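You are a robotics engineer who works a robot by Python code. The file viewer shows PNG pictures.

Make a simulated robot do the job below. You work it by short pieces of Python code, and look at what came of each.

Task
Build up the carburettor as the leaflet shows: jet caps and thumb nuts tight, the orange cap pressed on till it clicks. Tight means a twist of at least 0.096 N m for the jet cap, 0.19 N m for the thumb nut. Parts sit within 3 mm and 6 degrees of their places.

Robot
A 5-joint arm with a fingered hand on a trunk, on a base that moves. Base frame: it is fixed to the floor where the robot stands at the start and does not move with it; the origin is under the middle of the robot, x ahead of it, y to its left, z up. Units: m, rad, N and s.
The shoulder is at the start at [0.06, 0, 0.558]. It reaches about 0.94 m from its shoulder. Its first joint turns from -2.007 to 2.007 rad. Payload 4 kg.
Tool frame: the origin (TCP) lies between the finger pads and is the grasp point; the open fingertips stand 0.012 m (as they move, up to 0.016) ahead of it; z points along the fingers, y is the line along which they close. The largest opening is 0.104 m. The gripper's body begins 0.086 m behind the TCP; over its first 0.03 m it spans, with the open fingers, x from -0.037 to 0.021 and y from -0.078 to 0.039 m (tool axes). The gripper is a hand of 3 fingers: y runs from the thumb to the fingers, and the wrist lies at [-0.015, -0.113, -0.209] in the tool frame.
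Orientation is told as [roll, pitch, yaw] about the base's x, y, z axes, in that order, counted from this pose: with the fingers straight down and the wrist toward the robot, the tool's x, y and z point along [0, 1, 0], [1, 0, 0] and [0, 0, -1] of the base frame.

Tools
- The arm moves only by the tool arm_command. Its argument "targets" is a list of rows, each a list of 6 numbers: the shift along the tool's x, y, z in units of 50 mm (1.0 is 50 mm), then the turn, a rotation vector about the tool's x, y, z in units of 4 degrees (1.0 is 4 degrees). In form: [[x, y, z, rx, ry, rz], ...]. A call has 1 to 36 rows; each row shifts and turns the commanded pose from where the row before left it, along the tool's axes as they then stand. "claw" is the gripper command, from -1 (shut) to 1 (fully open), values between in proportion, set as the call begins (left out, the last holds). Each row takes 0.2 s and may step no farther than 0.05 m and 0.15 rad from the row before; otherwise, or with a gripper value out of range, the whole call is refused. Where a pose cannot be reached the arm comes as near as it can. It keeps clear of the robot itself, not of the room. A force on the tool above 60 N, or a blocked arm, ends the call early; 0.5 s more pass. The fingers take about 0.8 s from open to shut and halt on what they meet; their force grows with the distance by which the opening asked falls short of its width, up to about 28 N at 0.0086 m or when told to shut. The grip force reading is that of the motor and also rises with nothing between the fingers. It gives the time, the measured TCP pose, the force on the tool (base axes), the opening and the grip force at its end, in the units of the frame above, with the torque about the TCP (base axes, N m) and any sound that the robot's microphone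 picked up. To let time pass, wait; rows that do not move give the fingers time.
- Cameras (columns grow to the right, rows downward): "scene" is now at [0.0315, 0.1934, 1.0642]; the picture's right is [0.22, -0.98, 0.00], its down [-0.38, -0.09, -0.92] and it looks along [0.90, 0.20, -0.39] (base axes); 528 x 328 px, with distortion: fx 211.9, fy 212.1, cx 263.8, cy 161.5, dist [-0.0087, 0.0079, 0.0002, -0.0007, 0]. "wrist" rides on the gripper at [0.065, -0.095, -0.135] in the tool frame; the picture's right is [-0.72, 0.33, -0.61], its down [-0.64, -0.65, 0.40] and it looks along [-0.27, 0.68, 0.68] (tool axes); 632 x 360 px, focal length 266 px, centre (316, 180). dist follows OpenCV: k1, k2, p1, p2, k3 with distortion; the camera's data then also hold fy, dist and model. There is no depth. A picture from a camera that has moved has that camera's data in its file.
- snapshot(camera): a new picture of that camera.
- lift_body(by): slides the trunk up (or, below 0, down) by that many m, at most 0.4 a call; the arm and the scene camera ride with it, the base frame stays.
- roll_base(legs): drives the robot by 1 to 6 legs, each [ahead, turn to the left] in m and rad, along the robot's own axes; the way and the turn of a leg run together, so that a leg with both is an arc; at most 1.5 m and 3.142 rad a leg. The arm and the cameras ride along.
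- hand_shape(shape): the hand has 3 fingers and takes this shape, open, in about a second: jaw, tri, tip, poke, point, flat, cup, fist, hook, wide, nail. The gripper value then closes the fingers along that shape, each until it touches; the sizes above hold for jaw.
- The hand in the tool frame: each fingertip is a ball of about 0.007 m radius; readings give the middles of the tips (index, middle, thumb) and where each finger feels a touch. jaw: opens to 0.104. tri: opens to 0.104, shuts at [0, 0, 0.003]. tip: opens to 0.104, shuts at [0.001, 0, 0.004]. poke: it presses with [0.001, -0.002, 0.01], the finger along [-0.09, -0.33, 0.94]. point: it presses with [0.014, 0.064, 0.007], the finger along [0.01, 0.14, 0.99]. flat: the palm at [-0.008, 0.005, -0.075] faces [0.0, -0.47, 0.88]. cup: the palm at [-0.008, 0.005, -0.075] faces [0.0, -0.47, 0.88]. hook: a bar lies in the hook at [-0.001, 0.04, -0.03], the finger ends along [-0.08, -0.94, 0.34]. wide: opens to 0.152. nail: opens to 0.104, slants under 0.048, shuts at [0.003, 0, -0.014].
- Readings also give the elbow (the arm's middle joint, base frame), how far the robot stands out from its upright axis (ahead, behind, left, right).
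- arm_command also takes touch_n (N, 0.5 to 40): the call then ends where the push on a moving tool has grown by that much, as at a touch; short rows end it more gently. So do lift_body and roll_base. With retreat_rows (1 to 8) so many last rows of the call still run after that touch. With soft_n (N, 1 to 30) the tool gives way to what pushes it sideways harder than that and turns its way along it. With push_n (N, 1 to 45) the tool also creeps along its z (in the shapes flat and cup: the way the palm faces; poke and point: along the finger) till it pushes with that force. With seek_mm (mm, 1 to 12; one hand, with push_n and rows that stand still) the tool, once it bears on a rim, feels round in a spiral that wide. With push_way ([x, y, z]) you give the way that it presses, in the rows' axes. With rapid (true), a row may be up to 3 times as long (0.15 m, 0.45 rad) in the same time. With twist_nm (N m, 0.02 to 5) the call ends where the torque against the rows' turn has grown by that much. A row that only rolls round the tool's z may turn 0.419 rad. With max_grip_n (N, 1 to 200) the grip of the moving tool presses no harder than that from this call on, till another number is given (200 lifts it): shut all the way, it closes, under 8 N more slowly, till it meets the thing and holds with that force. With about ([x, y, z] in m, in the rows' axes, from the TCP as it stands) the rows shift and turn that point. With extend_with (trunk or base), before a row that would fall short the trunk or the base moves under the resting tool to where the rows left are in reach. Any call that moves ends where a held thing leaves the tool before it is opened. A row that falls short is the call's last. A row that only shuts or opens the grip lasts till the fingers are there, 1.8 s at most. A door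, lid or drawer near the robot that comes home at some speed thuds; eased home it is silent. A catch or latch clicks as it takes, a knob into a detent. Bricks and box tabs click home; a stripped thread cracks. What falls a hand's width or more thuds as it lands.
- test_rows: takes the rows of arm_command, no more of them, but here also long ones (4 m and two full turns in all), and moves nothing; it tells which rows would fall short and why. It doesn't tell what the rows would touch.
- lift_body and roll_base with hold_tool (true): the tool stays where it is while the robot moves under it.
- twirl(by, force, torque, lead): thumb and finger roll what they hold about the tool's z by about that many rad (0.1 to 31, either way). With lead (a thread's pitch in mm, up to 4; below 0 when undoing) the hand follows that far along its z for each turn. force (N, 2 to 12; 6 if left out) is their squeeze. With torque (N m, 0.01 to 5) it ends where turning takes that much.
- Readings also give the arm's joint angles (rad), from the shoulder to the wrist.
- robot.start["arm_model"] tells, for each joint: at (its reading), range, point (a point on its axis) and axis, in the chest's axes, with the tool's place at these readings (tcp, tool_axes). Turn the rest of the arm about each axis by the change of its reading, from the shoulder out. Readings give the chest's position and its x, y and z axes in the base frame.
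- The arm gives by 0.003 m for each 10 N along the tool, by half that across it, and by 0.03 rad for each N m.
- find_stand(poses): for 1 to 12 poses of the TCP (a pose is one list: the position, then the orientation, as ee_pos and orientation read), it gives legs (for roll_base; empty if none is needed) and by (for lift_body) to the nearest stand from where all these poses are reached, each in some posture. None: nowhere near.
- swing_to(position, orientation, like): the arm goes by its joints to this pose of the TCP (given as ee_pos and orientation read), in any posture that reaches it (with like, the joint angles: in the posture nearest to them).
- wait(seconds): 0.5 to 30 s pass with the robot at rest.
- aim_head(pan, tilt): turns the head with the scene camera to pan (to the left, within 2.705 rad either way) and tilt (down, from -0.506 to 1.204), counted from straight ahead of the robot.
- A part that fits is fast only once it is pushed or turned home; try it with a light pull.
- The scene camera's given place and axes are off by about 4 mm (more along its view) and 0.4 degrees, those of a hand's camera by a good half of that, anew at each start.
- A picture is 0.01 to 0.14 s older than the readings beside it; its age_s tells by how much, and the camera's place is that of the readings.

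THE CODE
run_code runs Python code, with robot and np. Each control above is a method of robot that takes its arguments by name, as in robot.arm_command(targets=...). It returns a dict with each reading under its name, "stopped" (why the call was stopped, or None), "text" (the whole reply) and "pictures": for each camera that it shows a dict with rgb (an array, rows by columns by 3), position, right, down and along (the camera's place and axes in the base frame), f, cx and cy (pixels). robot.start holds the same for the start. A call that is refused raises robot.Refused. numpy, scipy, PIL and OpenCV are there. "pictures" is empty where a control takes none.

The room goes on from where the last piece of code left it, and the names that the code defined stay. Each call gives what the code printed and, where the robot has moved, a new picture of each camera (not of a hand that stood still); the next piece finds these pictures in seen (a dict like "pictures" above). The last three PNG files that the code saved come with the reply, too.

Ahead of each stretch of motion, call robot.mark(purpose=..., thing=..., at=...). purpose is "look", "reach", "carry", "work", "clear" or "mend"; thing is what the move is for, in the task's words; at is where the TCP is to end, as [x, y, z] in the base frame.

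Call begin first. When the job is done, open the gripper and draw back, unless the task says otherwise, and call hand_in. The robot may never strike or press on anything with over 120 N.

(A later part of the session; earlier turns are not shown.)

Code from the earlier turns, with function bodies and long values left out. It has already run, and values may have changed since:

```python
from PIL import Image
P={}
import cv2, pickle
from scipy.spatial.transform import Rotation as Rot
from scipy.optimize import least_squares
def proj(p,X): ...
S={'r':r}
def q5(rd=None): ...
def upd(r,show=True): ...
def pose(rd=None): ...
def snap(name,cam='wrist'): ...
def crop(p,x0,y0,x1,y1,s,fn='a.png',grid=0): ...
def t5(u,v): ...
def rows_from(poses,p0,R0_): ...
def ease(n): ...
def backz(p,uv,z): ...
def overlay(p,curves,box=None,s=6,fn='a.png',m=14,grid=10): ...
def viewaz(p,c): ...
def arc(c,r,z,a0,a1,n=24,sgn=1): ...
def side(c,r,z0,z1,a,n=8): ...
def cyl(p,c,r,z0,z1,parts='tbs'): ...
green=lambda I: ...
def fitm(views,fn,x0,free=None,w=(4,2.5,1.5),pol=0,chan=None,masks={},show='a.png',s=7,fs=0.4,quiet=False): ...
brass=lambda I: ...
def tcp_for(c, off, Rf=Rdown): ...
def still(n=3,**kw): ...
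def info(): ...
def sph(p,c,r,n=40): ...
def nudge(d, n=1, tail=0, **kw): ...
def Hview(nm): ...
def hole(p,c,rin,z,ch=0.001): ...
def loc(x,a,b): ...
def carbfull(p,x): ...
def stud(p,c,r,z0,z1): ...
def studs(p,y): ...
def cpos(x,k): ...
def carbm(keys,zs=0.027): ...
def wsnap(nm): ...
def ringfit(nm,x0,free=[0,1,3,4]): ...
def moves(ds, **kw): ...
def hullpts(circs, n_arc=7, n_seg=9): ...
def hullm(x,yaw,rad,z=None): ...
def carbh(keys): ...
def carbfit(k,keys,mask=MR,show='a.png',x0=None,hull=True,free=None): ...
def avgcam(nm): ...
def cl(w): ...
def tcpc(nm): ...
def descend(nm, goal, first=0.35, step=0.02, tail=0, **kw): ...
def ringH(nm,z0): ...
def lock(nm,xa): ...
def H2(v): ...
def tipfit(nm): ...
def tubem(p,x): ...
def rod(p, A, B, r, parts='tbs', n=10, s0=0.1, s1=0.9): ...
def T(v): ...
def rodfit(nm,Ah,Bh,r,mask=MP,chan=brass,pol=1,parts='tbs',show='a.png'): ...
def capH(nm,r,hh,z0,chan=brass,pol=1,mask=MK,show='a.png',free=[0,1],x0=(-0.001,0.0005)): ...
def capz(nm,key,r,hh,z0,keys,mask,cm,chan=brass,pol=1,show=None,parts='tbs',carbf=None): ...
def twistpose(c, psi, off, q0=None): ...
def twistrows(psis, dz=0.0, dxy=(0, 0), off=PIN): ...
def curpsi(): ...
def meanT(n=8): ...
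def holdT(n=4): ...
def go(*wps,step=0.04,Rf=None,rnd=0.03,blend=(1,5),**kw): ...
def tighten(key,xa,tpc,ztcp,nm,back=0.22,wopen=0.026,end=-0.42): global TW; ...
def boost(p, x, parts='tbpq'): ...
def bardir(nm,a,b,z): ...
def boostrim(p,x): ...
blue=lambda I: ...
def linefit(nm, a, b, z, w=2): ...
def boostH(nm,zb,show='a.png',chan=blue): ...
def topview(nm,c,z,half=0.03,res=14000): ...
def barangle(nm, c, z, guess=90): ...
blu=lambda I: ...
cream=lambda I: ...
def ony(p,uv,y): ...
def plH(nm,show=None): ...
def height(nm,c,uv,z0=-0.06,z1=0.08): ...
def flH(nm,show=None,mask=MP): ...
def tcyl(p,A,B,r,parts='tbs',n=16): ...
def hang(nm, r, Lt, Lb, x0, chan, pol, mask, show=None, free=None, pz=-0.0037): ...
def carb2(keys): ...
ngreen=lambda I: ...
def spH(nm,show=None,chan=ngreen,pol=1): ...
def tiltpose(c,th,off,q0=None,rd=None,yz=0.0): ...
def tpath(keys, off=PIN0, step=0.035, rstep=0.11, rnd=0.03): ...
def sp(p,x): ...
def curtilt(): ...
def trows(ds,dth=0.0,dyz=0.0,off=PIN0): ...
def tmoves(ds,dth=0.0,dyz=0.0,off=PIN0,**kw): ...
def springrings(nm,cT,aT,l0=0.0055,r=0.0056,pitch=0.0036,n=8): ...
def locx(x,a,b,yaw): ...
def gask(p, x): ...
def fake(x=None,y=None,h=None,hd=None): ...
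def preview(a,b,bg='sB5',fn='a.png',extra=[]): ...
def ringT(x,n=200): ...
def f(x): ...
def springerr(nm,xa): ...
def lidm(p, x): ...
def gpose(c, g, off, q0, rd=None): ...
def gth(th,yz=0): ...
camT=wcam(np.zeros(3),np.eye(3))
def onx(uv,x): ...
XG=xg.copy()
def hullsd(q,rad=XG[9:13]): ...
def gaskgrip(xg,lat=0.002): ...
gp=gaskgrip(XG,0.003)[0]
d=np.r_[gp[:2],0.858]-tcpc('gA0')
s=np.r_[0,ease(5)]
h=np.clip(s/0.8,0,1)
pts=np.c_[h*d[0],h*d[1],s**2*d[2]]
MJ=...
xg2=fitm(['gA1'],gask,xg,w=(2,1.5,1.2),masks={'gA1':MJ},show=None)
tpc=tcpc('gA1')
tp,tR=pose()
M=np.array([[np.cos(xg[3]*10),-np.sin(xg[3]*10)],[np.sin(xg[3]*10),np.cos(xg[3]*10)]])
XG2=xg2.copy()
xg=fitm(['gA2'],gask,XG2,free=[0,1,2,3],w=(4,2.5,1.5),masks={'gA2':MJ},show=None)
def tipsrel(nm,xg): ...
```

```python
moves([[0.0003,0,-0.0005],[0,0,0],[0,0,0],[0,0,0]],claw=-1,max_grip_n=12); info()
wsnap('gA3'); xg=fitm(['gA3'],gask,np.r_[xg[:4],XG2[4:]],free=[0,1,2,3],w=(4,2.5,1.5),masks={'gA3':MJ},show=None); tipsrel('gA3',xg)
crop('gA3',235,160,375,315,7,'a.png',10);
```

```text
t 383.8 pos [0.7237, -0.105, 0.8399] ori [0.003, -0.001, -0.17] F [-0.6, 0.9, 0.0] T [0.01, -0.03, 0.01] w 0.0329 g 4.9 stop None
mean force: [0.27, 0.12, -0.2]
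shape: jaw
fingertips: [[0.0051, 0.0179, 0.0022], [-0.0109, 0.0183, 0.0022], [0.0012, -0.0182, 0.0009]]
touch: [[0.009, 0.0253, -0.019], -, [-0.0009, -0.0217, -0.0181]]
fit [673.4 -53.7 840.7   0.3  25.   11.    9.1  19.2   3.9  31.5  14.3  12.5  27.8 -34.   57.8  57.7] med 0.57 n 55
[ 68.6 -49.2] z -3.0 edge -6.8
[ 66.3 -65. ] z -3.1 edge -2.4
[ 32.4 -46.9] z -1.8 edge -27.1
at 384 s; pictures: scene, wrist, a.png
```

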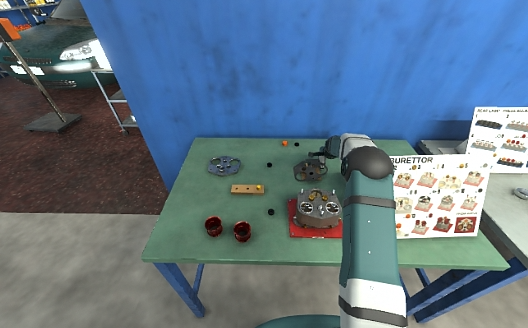

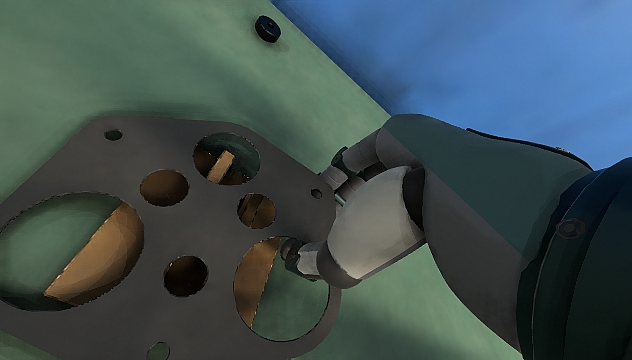

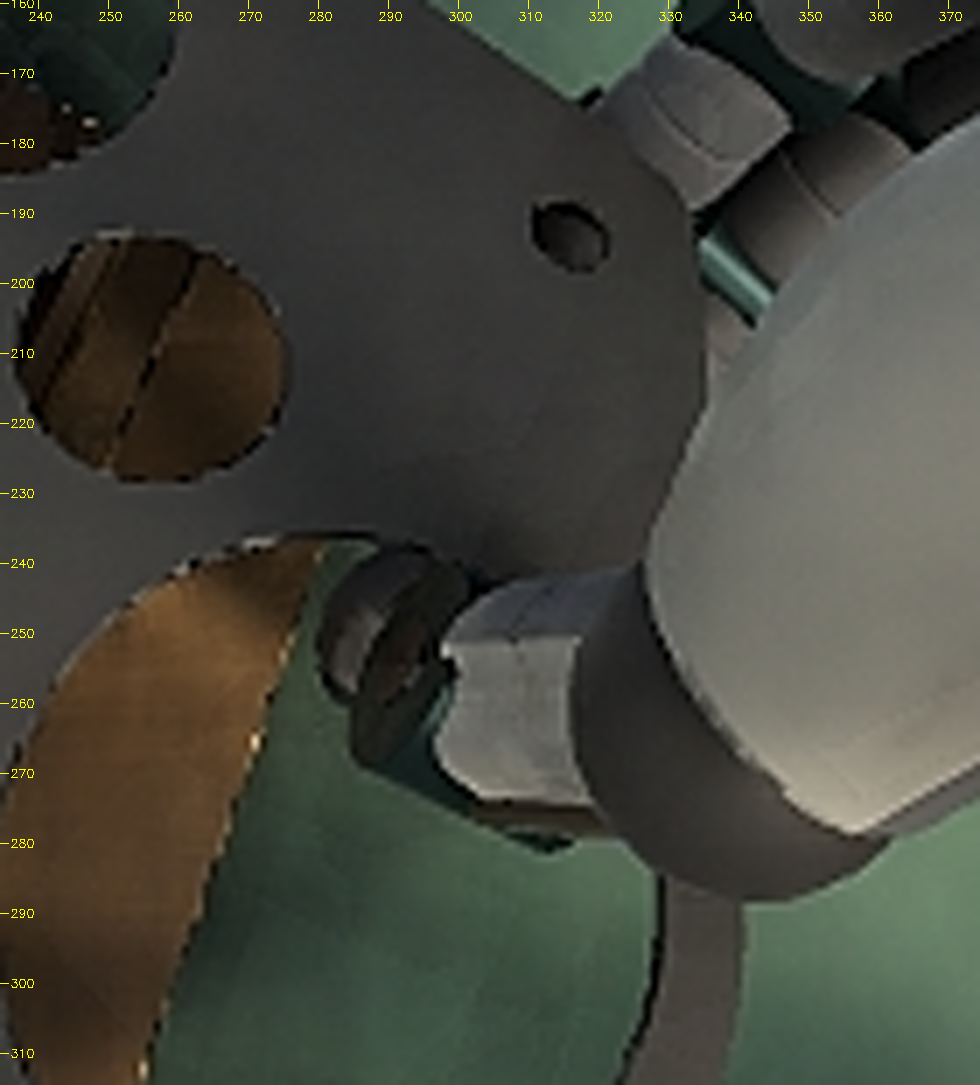

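```python
GH={'bL':(0,.046,0.025),'bR':(0,-.046,0.025),'jL':(.036,.024,0.011),'jR':(.036,-.024,0.011),'pu':(-.004,0,0.0092),'fl':(.065,0,0.019),'sF':(-.034,0,0.0039),'sL':(.058,.058,0.0039),'sR':(.058,-.058,0.0039)}
GRAD=[0.0318,0.014,0.0125,0.028]
def g6(p,x,th=0.0012):
    # x: origin (3), yaw/10, roll/10, pitch/10
    R=Rot.from_euler('xyz',[x[4]*10,x[5]*10,x[3]*10]).as_matrix(); o=[]; loc_={'position':R.T@(p['position']-x[:3])}
    for a,b,r in GH.values():
        az,d=viewaz(loc_,(a,b)); o.append(arc((a,b),r,0,az-80,az+80,14)); o.append(arc((a,b),r,-th,az+100,az+260,14))
    o+=hullm(np.zeros(3),0.0,GRAD)
    return [(X@R.T+x[:3],Xo@R.T+x[:3]) for X,Xo in o]
def pnp(nm,pts,x0,H=GH):
    def f(x):
        R=Rot.from_euler('xyz',[x[4]*10,x[5]*10,x[3]*10]).as_matrix()
        return np.concatenate([proj(P[nm],R@np.r_[H[k][:2],0]+x[:3])[0]-uv for k,uv in pts.items()])
    o=least_squares(f,x0,x_scale=1e-3); print(np.abs(o.fun).max()); return o.x
x6=pnp('gA3',{'sL':(113,134.5),'sR':(316,193.5),'jL':(164,188),'jR':(256.5,211),'pu':(186,276),'sF':(158,352),'fl':(227,159)},[0.675,-0.053,0.845,0,-0.02,0])
MJ2=[(279,252),(283,238),(300,236),(326,238),(335,215),(330,190),(318,176),(340,138),(385,110),(632,160),(632,360),(520,360),(428,250),(362,284),(340,291),(312,284),(284,270)]
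x6=fitm(['gA3'],g6,x6,w=(4,2.5,1.5),masks={'gA3':MJ2},show=None); print(np.degrees(x6[3:]*10))
overlay('gA3',[X for X,_ in g6(P['gA3'],x6)],box=(0,105,350,360),s=4)
def g6info(nm,x):
    R=Rot.from_euler('xyz',[x[4]*10,x[5]*10,x[3]*10]).as_matrix(); tpc=tcpc(nm); tp,tR=pose(P[nm]['rd']); rd=P[nm]['rd']
    for t in rd['fingertips']: print('tip in gasket',(R.T@(tpc+tR@np.array(t)-x[:3])*1000).round(1))
    for k,q in {'left':(0,.078),'sLc':(.06,.0705),'front':(-.048,0),'back':(.093,0),'right':(0,-.078),'railf':(-.03,.017),'railb':(.071,.017)}.items(): print(k,(R@np.r_[q,0]+x[:3]).round(4))
g6info('gA3',x6); print(S['r']['touch'])
```

```text
1.2427980847414233
fit [672.6 -49.  843.7  14.8 -27.2  -0.2] med 0.28 n 266
[  8.4926 -15.6096  -0.1204]
tip in gasket [ 60.9 -59.4 -22.9]
tip in gasket [ 56.3 -74.2 -27.1]
tip in gasket [ 25.4 -52.5 -19.6]
left [0.6615 0.0253 0.8227]
sLc [0.7219 0.027  0.8248]
front [ 0.6251 -0.0561  0.8436]
back [ 0.7646 -0.0353  0.8439]
right [ 0.6836 -0.1233  0.8646]
railf [ 0.6405 -0.0372  0.839 ]
railb [ 0.7404 -0.0223  0.8392]
[[0.009, 0.0253, -0.019], None, [-0.0009, -0.0217, -0.0181]]
at 384 s; pictures: a.png
```

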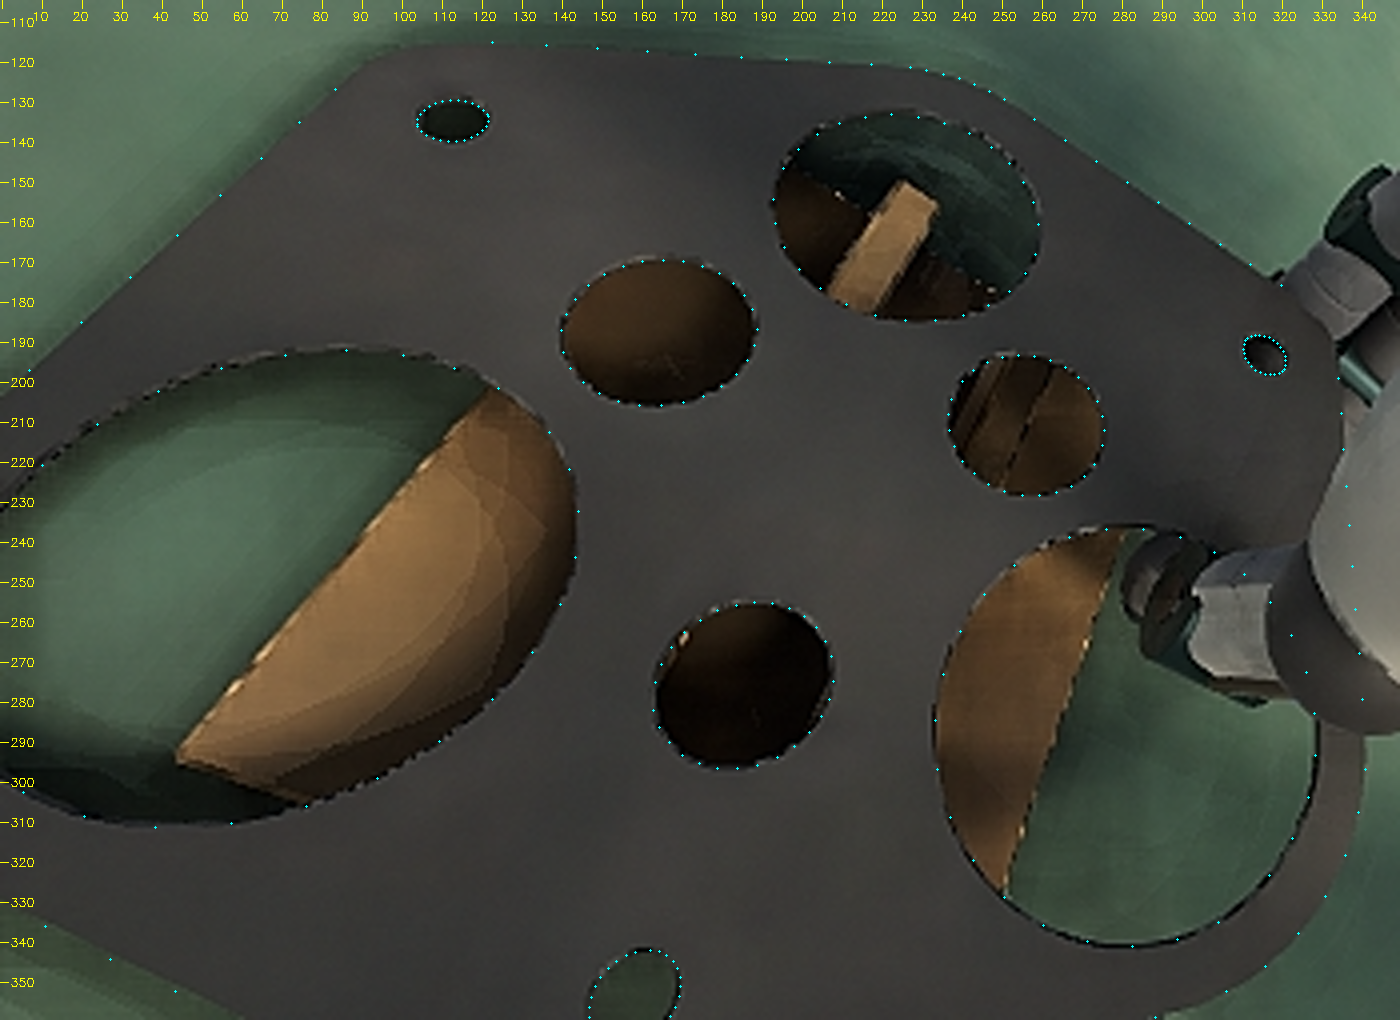

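```python
R6=Rot.from_euler('xyz',[x6[4]*10,x6[5]*10,x6[3]*10]).as_matrix(); tp,tR=pose(); tpc=tcpc('gA3')
ci,ct=np.array(S['r']['touch'][0]),np.array(S['r']['touch'][2]); cm=(ci+ct)/2
mg=R6.T@(tpc+tR@cm-x6[:3]); print('mid in gasket',mg*1000)
want=locx([0.675,-0.0515],mg[0],mg[1]*np.cos(0.15),-0.016); dmid=np.r_[want-(tpc+tR@cm)[:2],-0.003]; print(dmid*1000)
th0,yz0=curtilt(); c=tp+tR@cm; a0,b0,q,e=tiltpose(c,th0,cm,q5(),yz=yz0); ln=lambda b: np.arctan2(*(b@(ci-ct))[1::-1])
for th in np.radians([5,6,7,8]):
    a,b,q,e=tiltpose(c+dmid,th,cm,q5()); print(np.degrees(th),ln(b)-ln(b0),[(a+b@np.array(t))[2].round(4) for t in S['r']['fingertips']])
```

```text
mid in gasket [ 45.2609 -61.1621  -1.8613]
[ -6.807  -11.6282  -3.    ]
5.0 -0.1351983519071309 [np.float64(0.8349), np.float64(0.8335), np.float64(0.8358)]
6.000000000000001 -0.15931012645286227 [np.float64(0.8349), np.float64(0.8333), np.float64(0.8358)]
7.0 -0.18326923729734487 [np.float64(0.835), np.float64(0.833), np.float64(0.8358)]
8.0 -0.2070475832867325 [np.float64(0.8351), np.float64(0.8328), np.float64(0.8358)]
at 384 s; pictures: none, as the robot has not moved
```

```python
robot.mark(purpose='mend',thing='gasket',at=(tp+dmid).tolist())
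s=np.diff(np.r_[0,ease(5)]); ps=[]; q=q5()
for f in ease(5):
    a,b,q,e=tiltpose(c+f*dmid,th0+f*(np.radians(6.3)-th0),cm,q,yz=yz0); ps.append((a,b))
upd(robot.arm_command(targets=rows_from(ps,a0,b0))); info()
wsnap('gA4')
x6b=fitm(['gA4'],g6,[0.675,-0.0515,0.843,-0.0016,-0.024,0],w=(12,8,4,2.5,1.5),masks={'gA4':MJ2},show=None); print(np.degrees(x6b[3:]*10))
overlay('gA4',[X for X,_ in g6(P['gA4'],x6b)],box=(0,105,350,360),s=4);
```

```text
t 385.6 pos [0.7169, -0.1148, 0.8369] ori [0.106, -0.003, -0.331] F [0.3, 0.7, 0.5] T [-0.02, 0.03, -0.04] w 0.0075 g 5.6 stop stopped in row 5: the held thing left the tool; the commanded pose is now the measured one
shape: jaw
fingertips: [[0.0052, 0.0089, 0.0032], [-0.0104, 0.0049, 0.0027], [-0.0002, -0.0121, 0.002]]
touch: [[0.0127, 0.0129, -0.0113], -, [-0.0008, -0.0127, -0.0127]]
stopped in row 5: the held thing left the tool; the commanded pose is now the measured one
fit [677.8 -48.3 847.1  -4.3 -25.   17.2] med 0.45 n 65
[ -2.4559 -14.305    9.8791]
at 386 s; pictures: scene, wrist, a.png
```

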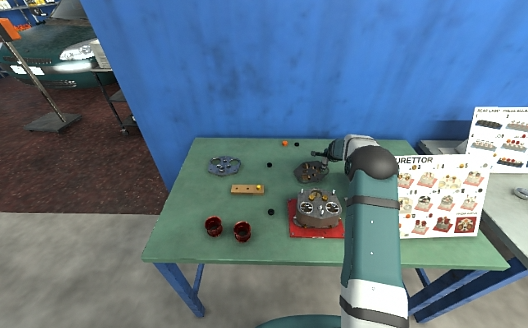

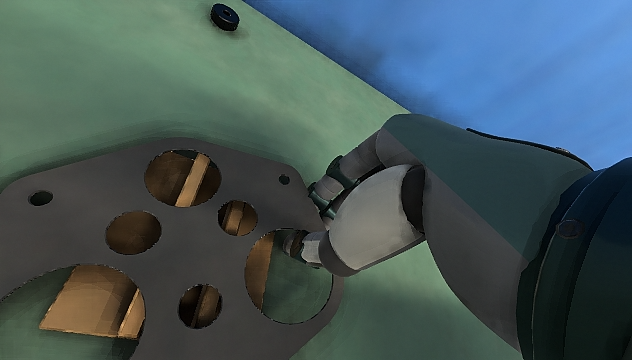

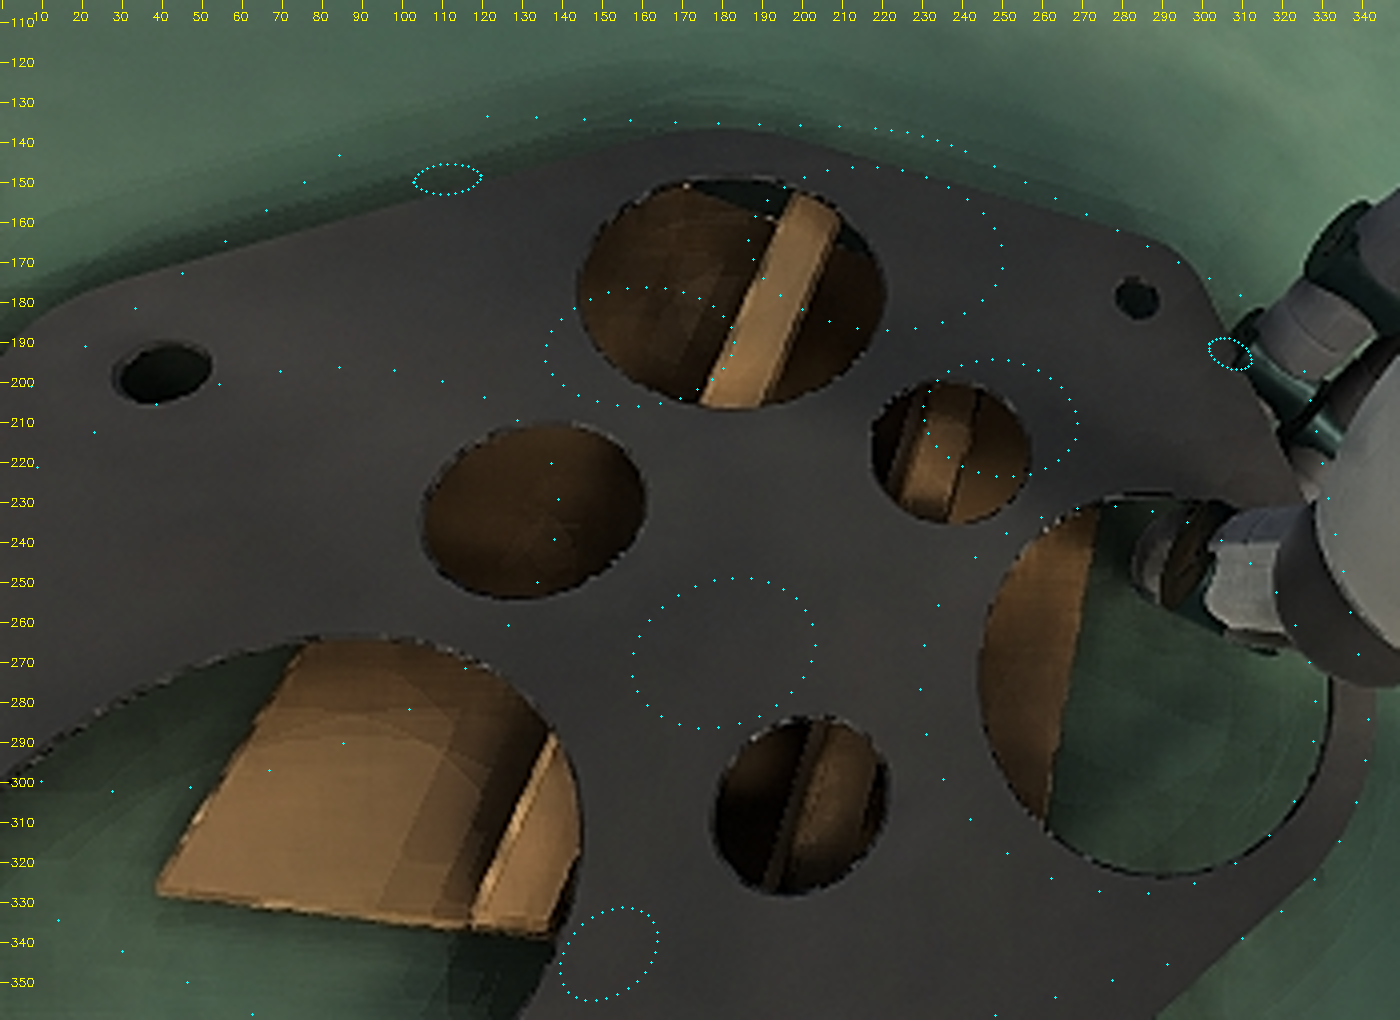

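```python
x6=pnp('gA4',{'sL':(40,197.5),'sR':(283.7,179),'jL':(133,232),'jR':(237,217.5),'pu':(199.5,305.5),'fl':(182.5,177.5)},[0.675,-0.053,0.845,0.03,-0.02,0])
MJ3=[(281,246),(286,232),(304,227),(326,228),(308,190),(340,138),(385,110),(632,160),(632,360),(520,360),(428,250),(362,274),(340,279),(312,270),(288,260)]
x6=fitm(['gA4'],g6,x6,w=(4,2.5,1.5),masks={'gA4':MJ3},show=None); print(np.degrees(x6[3:]*10))
overlay('gA4',[X for X,_ in g6(P['gA4'],x6)],box=(0,105,350,360),s=4); g6info('gA4',x6)
print('board corner',backz(P['gA4'],[(39,327),(118,335),(137,338)],0.8246), backz(P['gA4'],[(197.5,153),(209,157.5)],0.8365))
snap('gS1','scene'); crop('gS1',285,135,345,195,14,'b.png',10);
```

```text
1.328033938937125
fit [664.  -60.2 843.1  40.  -15.3   5.8] med 0.24 n 231
[22.8958 -8.7897  3.3183]
tip in gasket [ 38.5 -70.4 -16.7]
tip in gasket [ 25.2 -78.9 -20. ]
tip in gasket [ 19.2 -60.5 -15.8]
left [0.6333 0.0106 0.8312]
sLc [0.6915 0.0271 0.8288]
front [ 0.6198 -0.0788  0.8458]
back [ 0.7495 -0.024   0.8377]
right [ 0.6946 -0.1309  0.855 ]
railf [ 0.6297 -0.0564  0.8422]
railb [ 0.7226 -0.0172  0.8364]
board corner [[ 0.6471 -0.0084  0.8246]
 [ 0.647  -0.0352  0.8246]
 [ 0.6466 -0.0427  0.8246]] [[ 0.7435 -0.0364  0.8365]
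 [ 0.7434 -0.0434  0.8365]]
at 386 s; pictures: a.png, b.png
```

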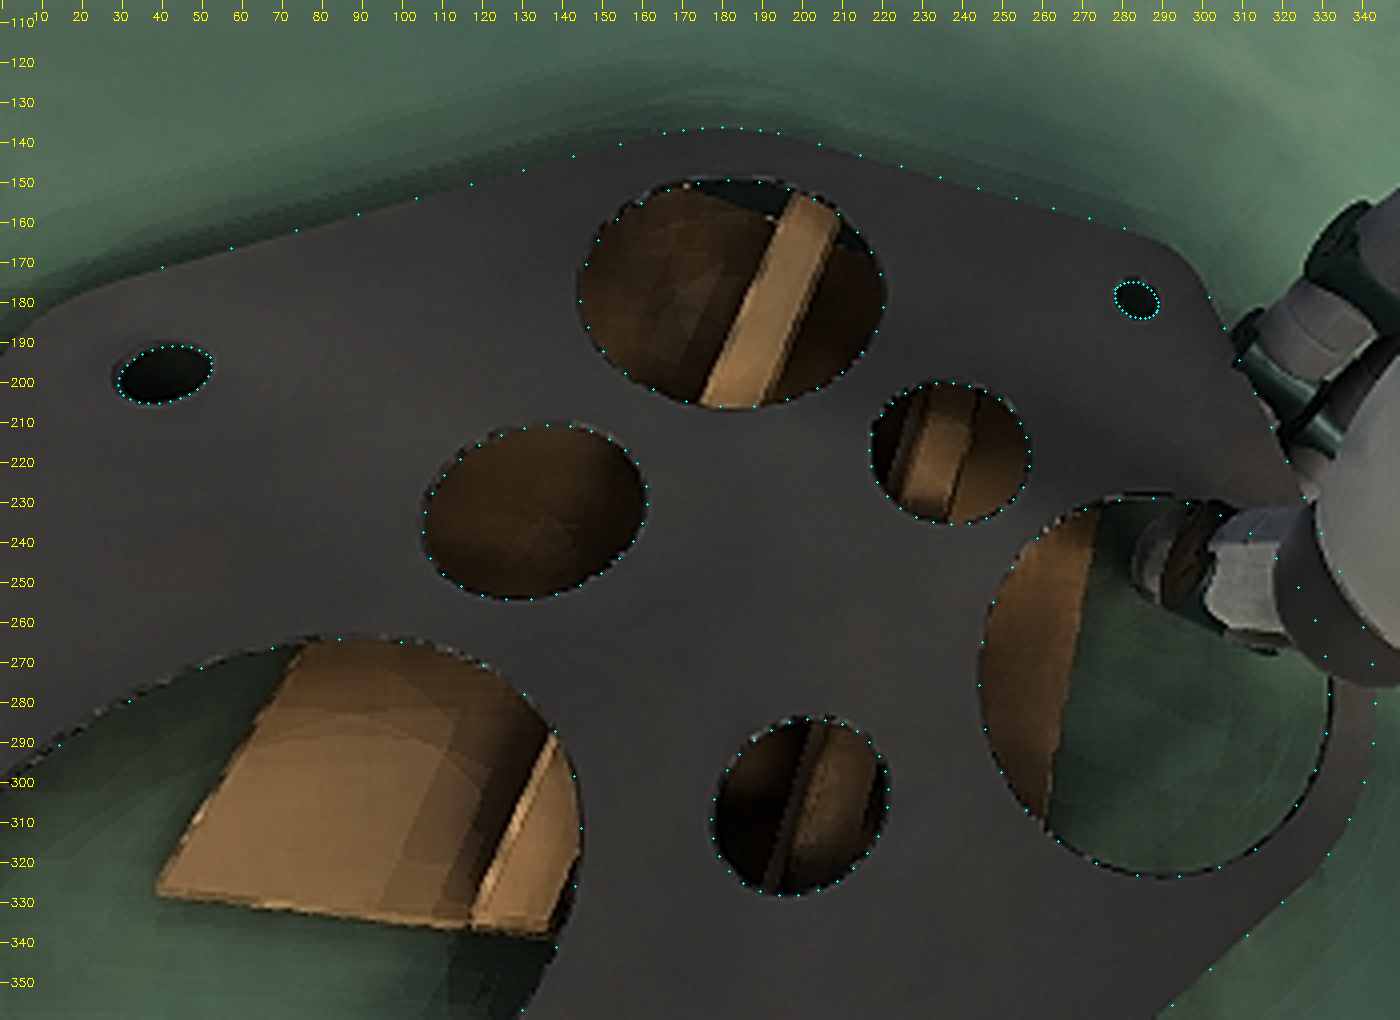

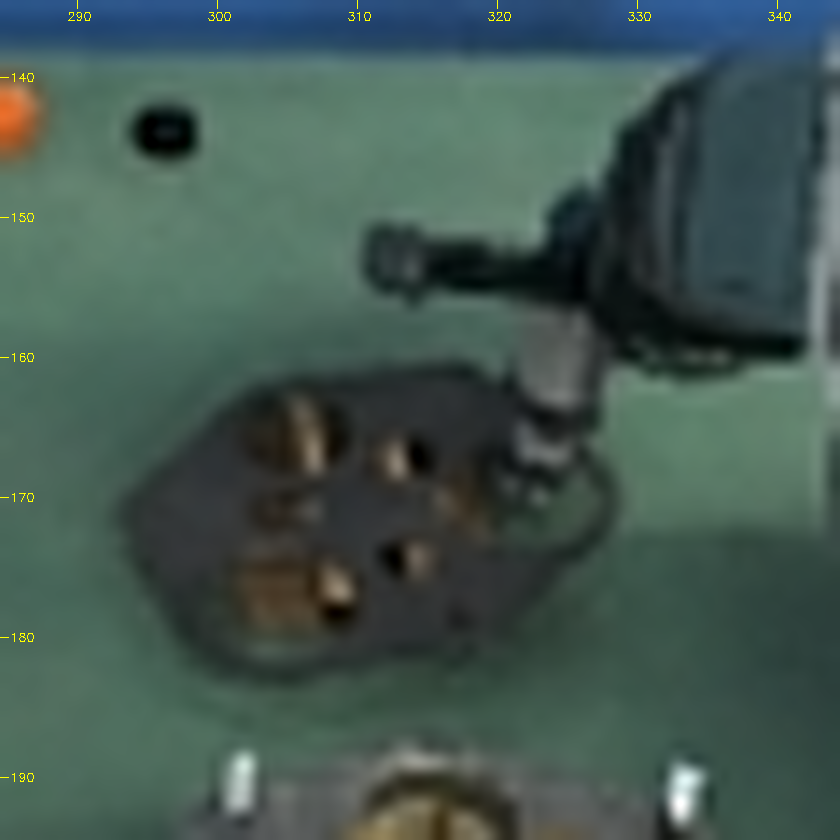

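```python
robot.mark(purpose='mend',thing='gasket',at=pose()[0].tolist())
still(3,claw=cl(0.056),max_grip_n=200); info()
wsnap('gA5')
MJ4=[(266,280),(270,260),(290,252),(322,243),(330,215),(318,214),(300,196),(302,180),(340,138),(385,110),(632,160),(632,360),(520,360),(428,250),(362,293),(335,298),(312,303),(280,296)]
x6=fitm(['gA5'],g6,[0.664,-0.0605,0.838,0.04,0,0],free=[0,1,3],w=(10,6,4),masks={'gA5':MJ4},show=None)
x6=fitm(['gA5'],g6,x6,w=(4,2.5,1.5),masks={'gA5':MJ4},show=None); print(np.degrees(x6[3:]*10))
overlay('gA5',[X for X,_ in g6(P['gA5'],x6)],box=(0,105,350,360),s=4); g6info('gA5',x6)
```

```text
t 387.3 pos [0.7169, -0.1147, 0.8369] ori [0.106, -0.003, -0.331] F [-0.9, 0.0, 1.1] T [-0.02, -0.02, 0.01] w 0.0549 g 0.0 stop None
mean force: [-0.25, -0.16, 0.18]
shape: jaw
fingertips: [[0.0063, 0.0353, 0.0041], [-0.0113, 0.0356, 0.0038], [-0.0002, -0.036, 0.0029]]
fit [662.7 -60.9 838.   39.4   0.    0. ] med 1.14 n 109
fit [662.2 -60.8 839.   40.   -1.2   0.7] med 0.28 n 73
[22.8927 -0.6744  0.3793]
tip in gasket [ 60.5 -88.9  -5.3]
tip in gasket [  49.  -102.1   -7.1]
tip in gasket [  3.  -46.2  -4.9]
left [0.6319 0.0111 0.8381]
sLc [0.6901 0.0275 0.8378]
front [ 0.618  -0.0794  0.8393]
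back [ 0.7479 -0.0246  0.8384]
right [ 0.6926 -0.1326  0.8399]
railf [ 0.628  -0.0568  0.839 ]
railb [ 0.721  -0.0175  0.8384]
at 387 s; pictures: scene, wrist, a.png
```

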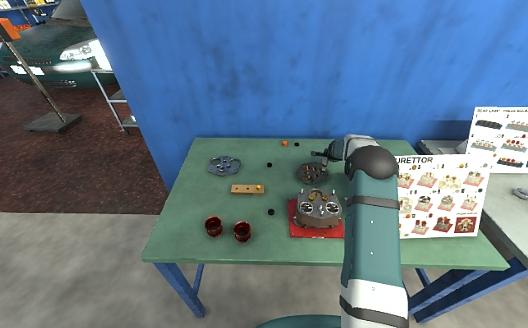

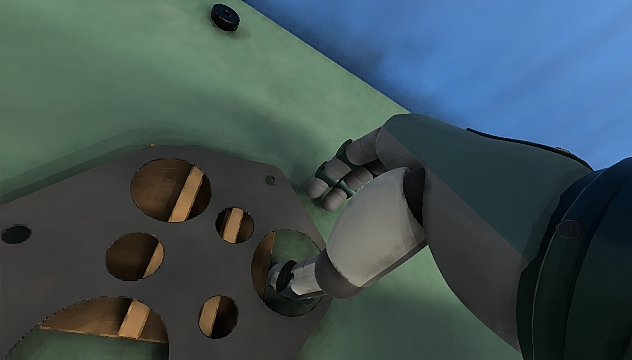

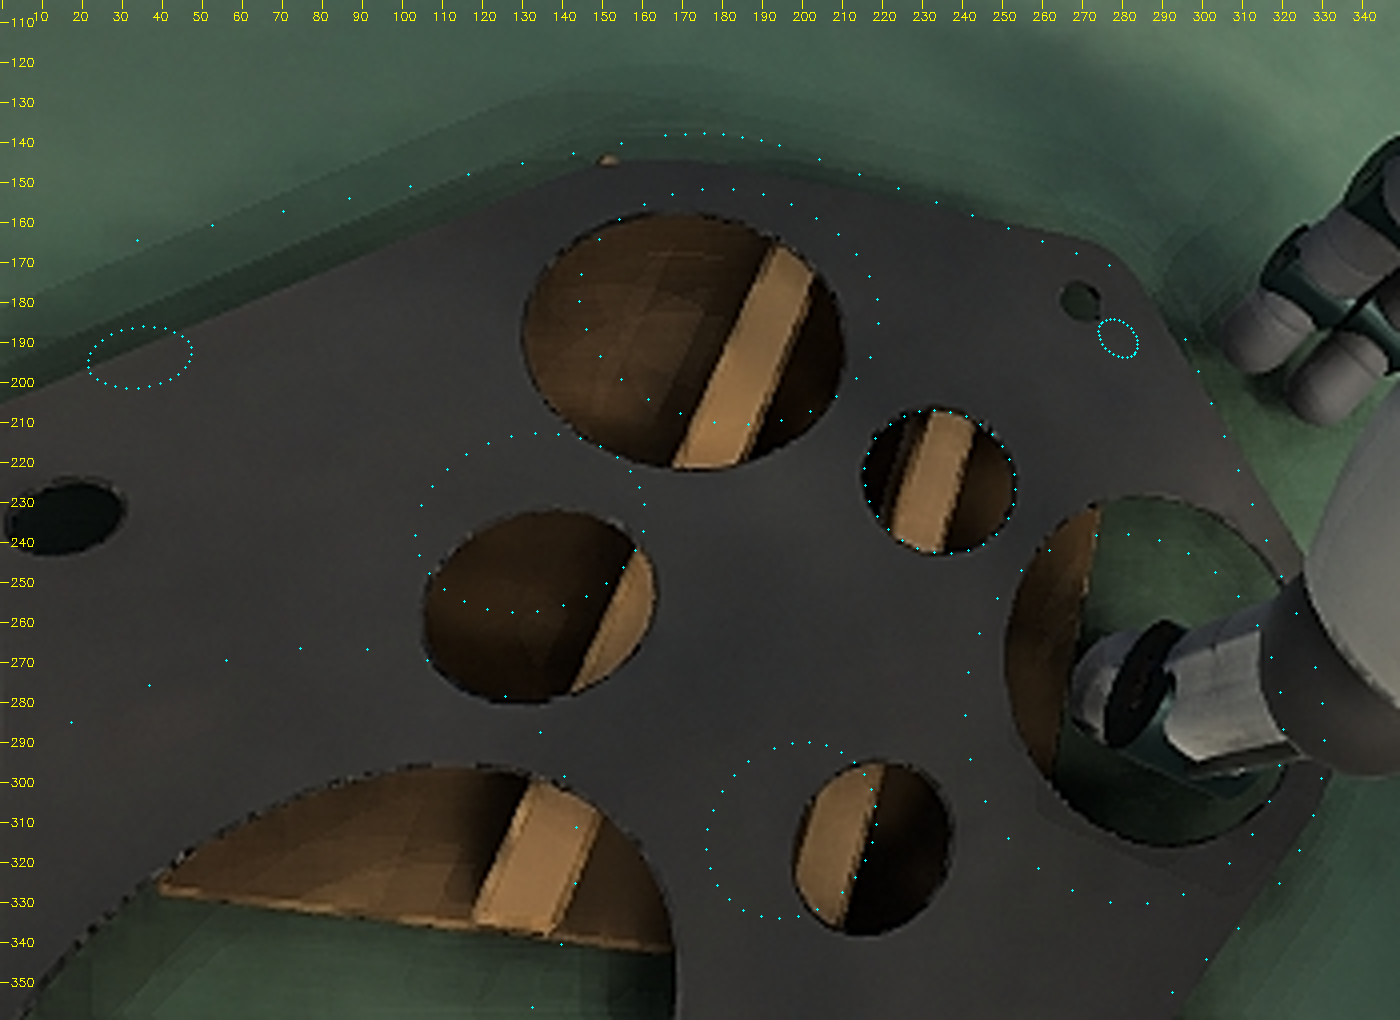

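```python
x6=pnp('gA5',{'sL':(16,233.5),'sR':(269.5,179.5),'jL':(134.5,256),'jR':(234.5,224.5),'pu':(217.5,316.5),'fl':(171,189.5)},[0.675,-0.053,0.845,0.05,0,0])
x6=fitm(['gA5'],g6,x6,w=(4,2.5,1.5),masks={'gA5':MJ4},show=None); print(np.degrees(x6[3:]*10))
overlay('gA5',[X for X,_ in g6(P['gA5'],x6)],box=(0,105,350,360),s=4); g6info('gA5',x6)
print('com',locx(x6,0.027,0,x6[3]*10))
```

```text
1.620635619993692
fit [661.  -69.2 839.9  60.6  -1.3   0.9] med 0.3 n 217
[34.7187 -0.747   0.521 ]
tip in gasket [ 46.9 -93.1  -6.3]
tip in gasket [  32.9 -103.7   -8.2]
tip in gasket [ -0.7 -39.6  -5.8]
left [ 0.6165 -0.0051  0.8389]
sLc [0.6701 0.0229 0.8384]
front [ 0.6215 -0.0965  0.8403]
back [ 0.7374 -0.0162  0.8391]
right [ 0.7054 -0.1333  0.8409]
railf [ 0.6266 -0.0723  0.84  ]
railb [ 0.7096 -0.0148  0.839 ]
com [ 0.6831 -0.0538]
at 387 s; pictures: a.png
```

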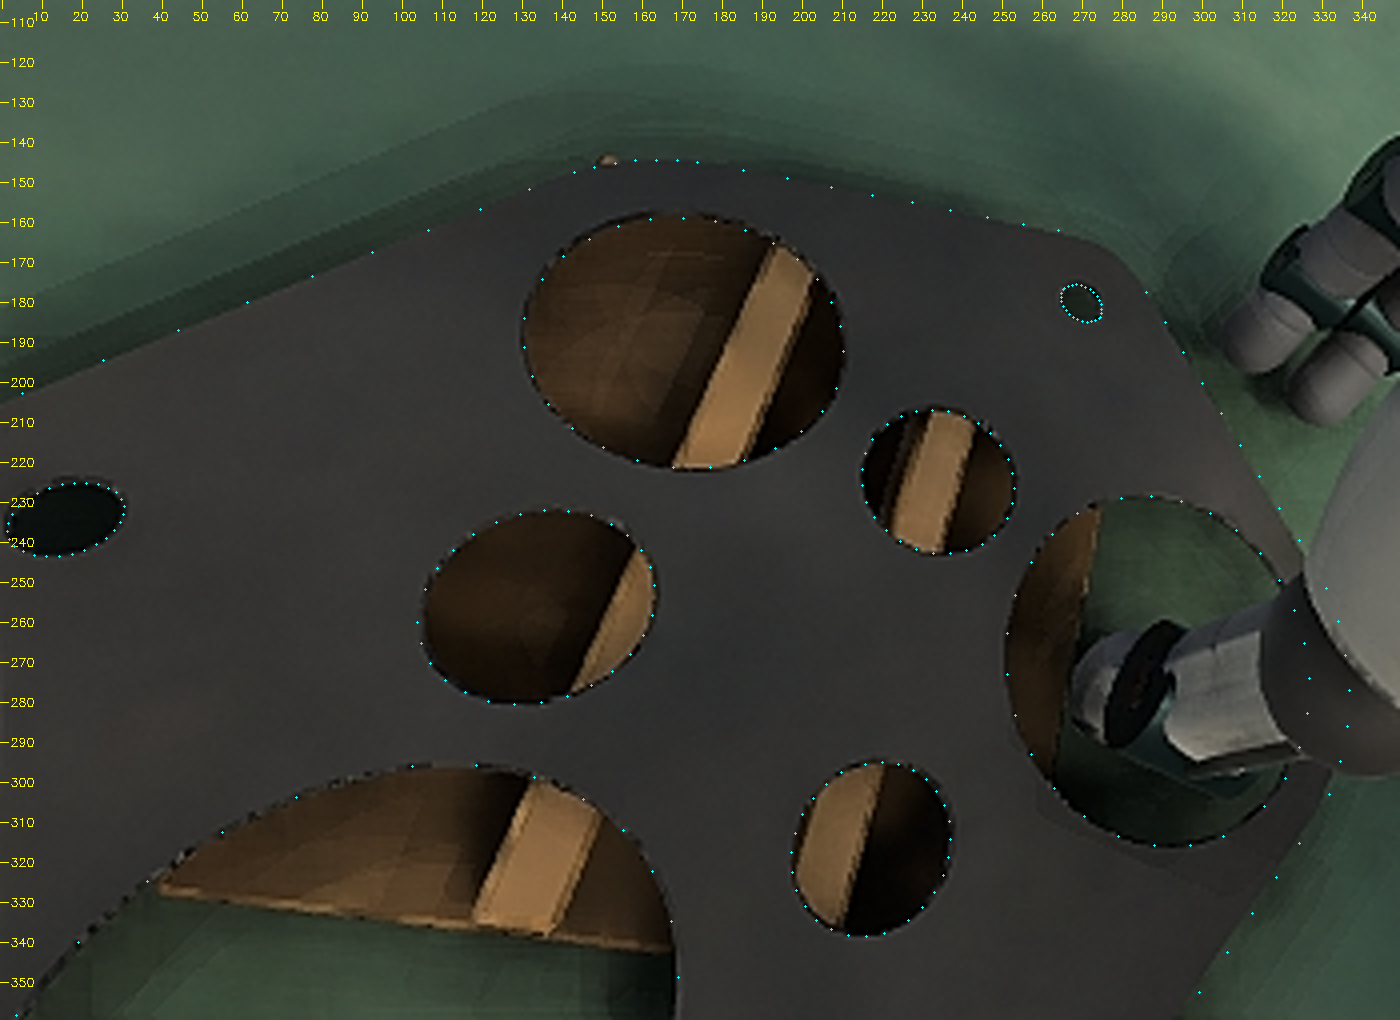

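```python
def rot2(a): return np.array([[np.cos(a),-np.sin(a)],[np.sin(a),np.cos(a)]])
def simpush(x,hole_ab,gap,dyaw,rho=0.028,com=(0.027,0),n=60,bias=0.0):
    yaw=x[3]*10; C=np.array(x[:2])+rot2(yaw)@np.array(com); out=[]; dth=dyaw/n
    for i in range(n+1):
        r=rot2(yaw)@(np.array(hole_ab)-com); t=np.sign(dyaw)*np.array([-r[1],r[0]])/np.linalg.norm(r); t=rot2(bias)@t
        out.append(np.r_[C+r+gap*t,C,yaw]); m=r[0]*t[1]-r[1]*t[0]
        C=C+t*dth*rho**2/m; yaw+=dth
    return np.array(out)
for b in (0,-0.3,0.3):
    o=simpush(x6,(0,-0.046),0.0177,-0.016-x6[3]*10,bias=b); print(b); print(o[::15].round(4))
tp,tR=pose(); print('thumb now',tcpc('gA5')+tR@np.array(S['r']['fingertips'][2]))
```

```text
0
[[ 0.6695 -0.1083  0.6831 -0.0538  0.606 ]
 [ 0.6589 -0.1056  0.6809 -0.0538  0.4505]
 [ 0.6489 -0.1012  0.6786 -0.0535  0.295 ]
 [ 0.6397 -0.0954  0.6764 -0.0528  0.1395]
 [ 0.6315 -0.0881  0.6744 -0.0518 -0.016 ]]
-0.3
[[ 0.6699 -0.1031  0.6831 -0.0538  0.606 ]
 [ 0.6601 -0.0997  0.6809 -0.0531  0.4505]
 [ 0.651  -0.0949  0.6787 -0.0521  0.295 ]
 [ 0.6428 -0.0887  0.6768 -0.0507  0.1395]
 [ 0.6356 -0.0814  0.675  -0.0491 -0.016 ]]
0.3
[[ 0.6707 -0.1135  0.6831 -0.0538  0.606 ]
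 [ 0.6593 -0.1116  0.6809 -0.0545  0.4505]
 [ 0.6484 -0.1079  0.6785 -0.0549  0.295 ]
 [ 0.6381 -0.1026  0.6761 -0.0549  0.1395]
 [ 0.6289 -0.0957  0.6738 -0.0545 -0.016 ]]
thumb now [ 0.6829 -0.1022  0.8346]
at 387 s; pictures: none, as the robot has not moved
```

```python
THB=np.array([0,-0.058,0.002])
o=simpush(x6,(0,-0.046),0.0177,-0.016-x6[3]*10,bias=-0.1)
tp,tR=pose(); dcam=tcpc('gA5')-tp; th0,yz0=curtilt(); a0,b0,q,e=tiltpose(tp,th0,[0,0,0],q5(),yz=yz0); ps=[]
st=np.r_[o[0,:2]+[0.002,0],0.8372]-dcam; cur=tp+tR@THB
for f in (0.5,1.0):
    a,b,q,e=tiltpose(cur+f*(st-cur),th0*(1-f),THB,q); ps.append((a,b))
ps.append(ps[-1])
for i in (3,9,16,24,32,40,46,50):
    a,b,q,e=tiltpose(np.r_[o[i,:2],0.8372]-dcam,0,THB,q); ps.append((a,b))
robot.mark(purpose='mend',thing='gasket',at=ps[-1][0].tolist())
upd(robot.arm_command(targets=rows_from(ps,a0,b0),claw=1)); info()
wsnap('gA6'); Image.fromarray(cv2.resize(P['gA6']['rgb'],None,fx=2,fy=2,interpolation=cv2.INTER_CUBIC)).save('a.png'); print(o[50])
```

```text
t 389.9 pos [0.6949, -0.0998, 0.839] ori [0.003, -0.002, -0.172] F [0.3, -0.1, -0.1] T [0.0, 0.01, 0.02] w 0.0988 g 0.0 stop None
shape: jaw
fingertips: [[0.0058, 0.0572, 0.0031], [-0.0108, 0.0588, 0.0042], [-0.0001, -0.0588, 0.0024]]
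[ 0.6378 -0.0908  0.6759 -0.0517  0.0877]
at 390 s; pictures: scene, wrist, a.png
```

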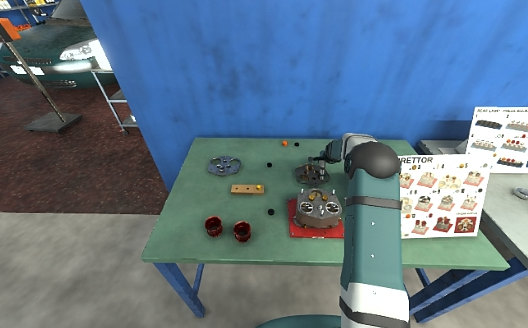

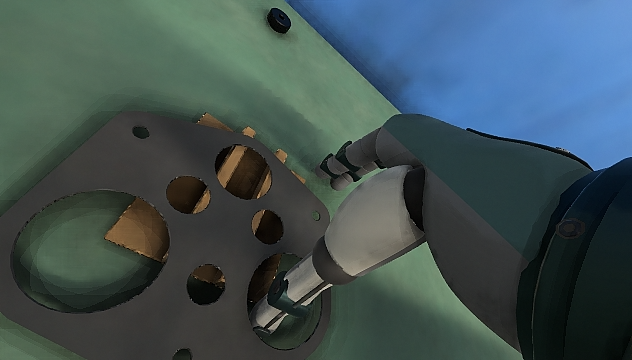

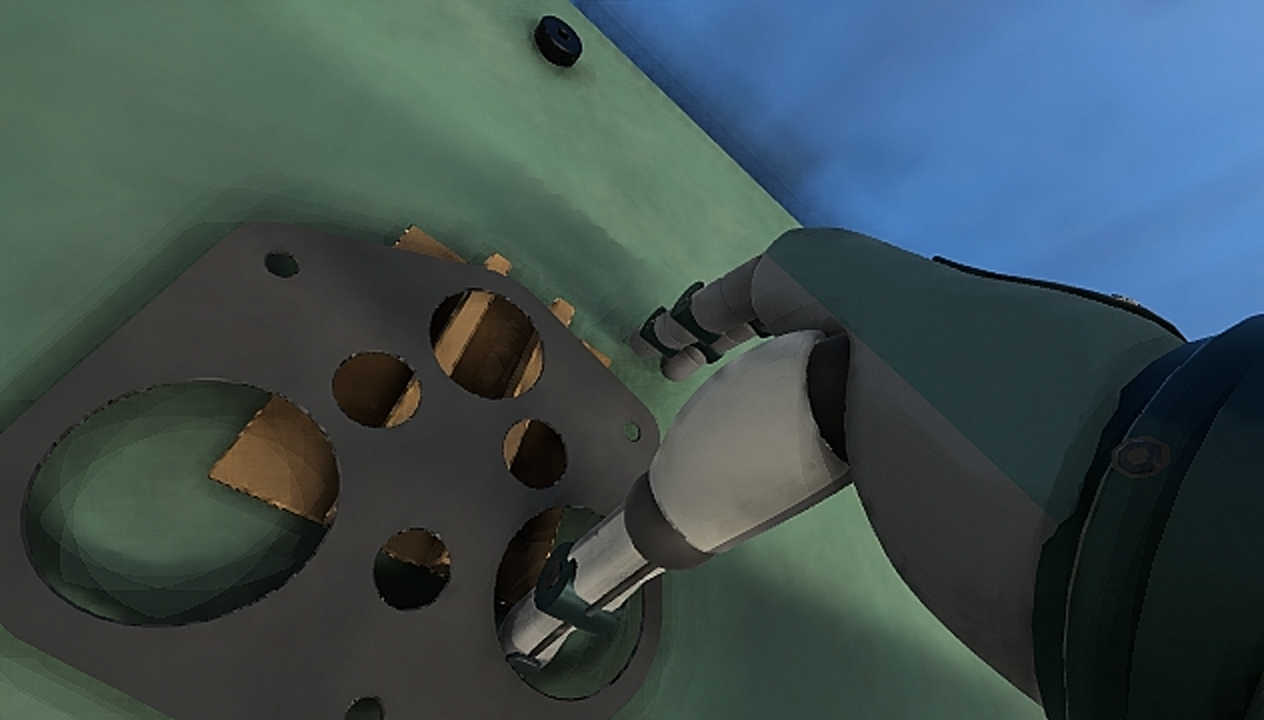

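```python
x6=pnp('gA6',{'sL':(140.7,132),'sR':(316,215.5),'jL':(188,194.5),'jR':(267,226.5),'pu':(206,284),'fl':(243,171.5)},[0.65,-0.053,0.838,0.0,0,0])
MJ5=[(247,322),(250,308),(266,290),(272,272),(310,252),(324,232),(340,192),(326,190),(312,172),(322,152),(345,136),(385,110),(632,160),(632,360),(520,360),(428,245),(356,280),(334,290),(312,318),(286,322),(270,340),(252,334)]
x6=fitm(['gA6'],g6,x6,w=(4,2.5,1.5),masks={'gA6':MJ5},show=None); print(np.degrees(x6[3:]*10))
overlay('gA6',[X for X,_ in g6(P['gA6'],x6)],box=(0,105,350,360),s=4); g6info('gA6',x6)
crop('gA6',240,125,400,345,5,'b.png',10)
print(proj(camT,S['r']['fingertips']))
```

```text
1.2398784500256568
fit [644.7 -54.8 839.4  11.2   0.3  -0.1] med 0.29 n 266
[ 6.3996  0.1443 -0.0654]
tip in gasket [101.7 -60.2  -2.8]
tip in gasket [ 98.6 -76.5  -3.9]
tip in gasket [-11.3 -33.3  -2.3]
left [0.636  0.0227 0.8396]
sLc [0.6965 0.0219 0.8396]
front [ 0.597  -0.0602  0.8393]
back [ 0.7371 -0.0445  0.8395]
right [ 0.6534 -0.1323  0.8392]
railf [ 0.613  -0.0413  0.8394]
railb [ 0.7134 -0.03    0.8395]
[[321.7864 169.8826]
 [335.608  182.066 ]
 [261.9584 315.0153]]
at 390 s; pictures: a.png, b.png
```

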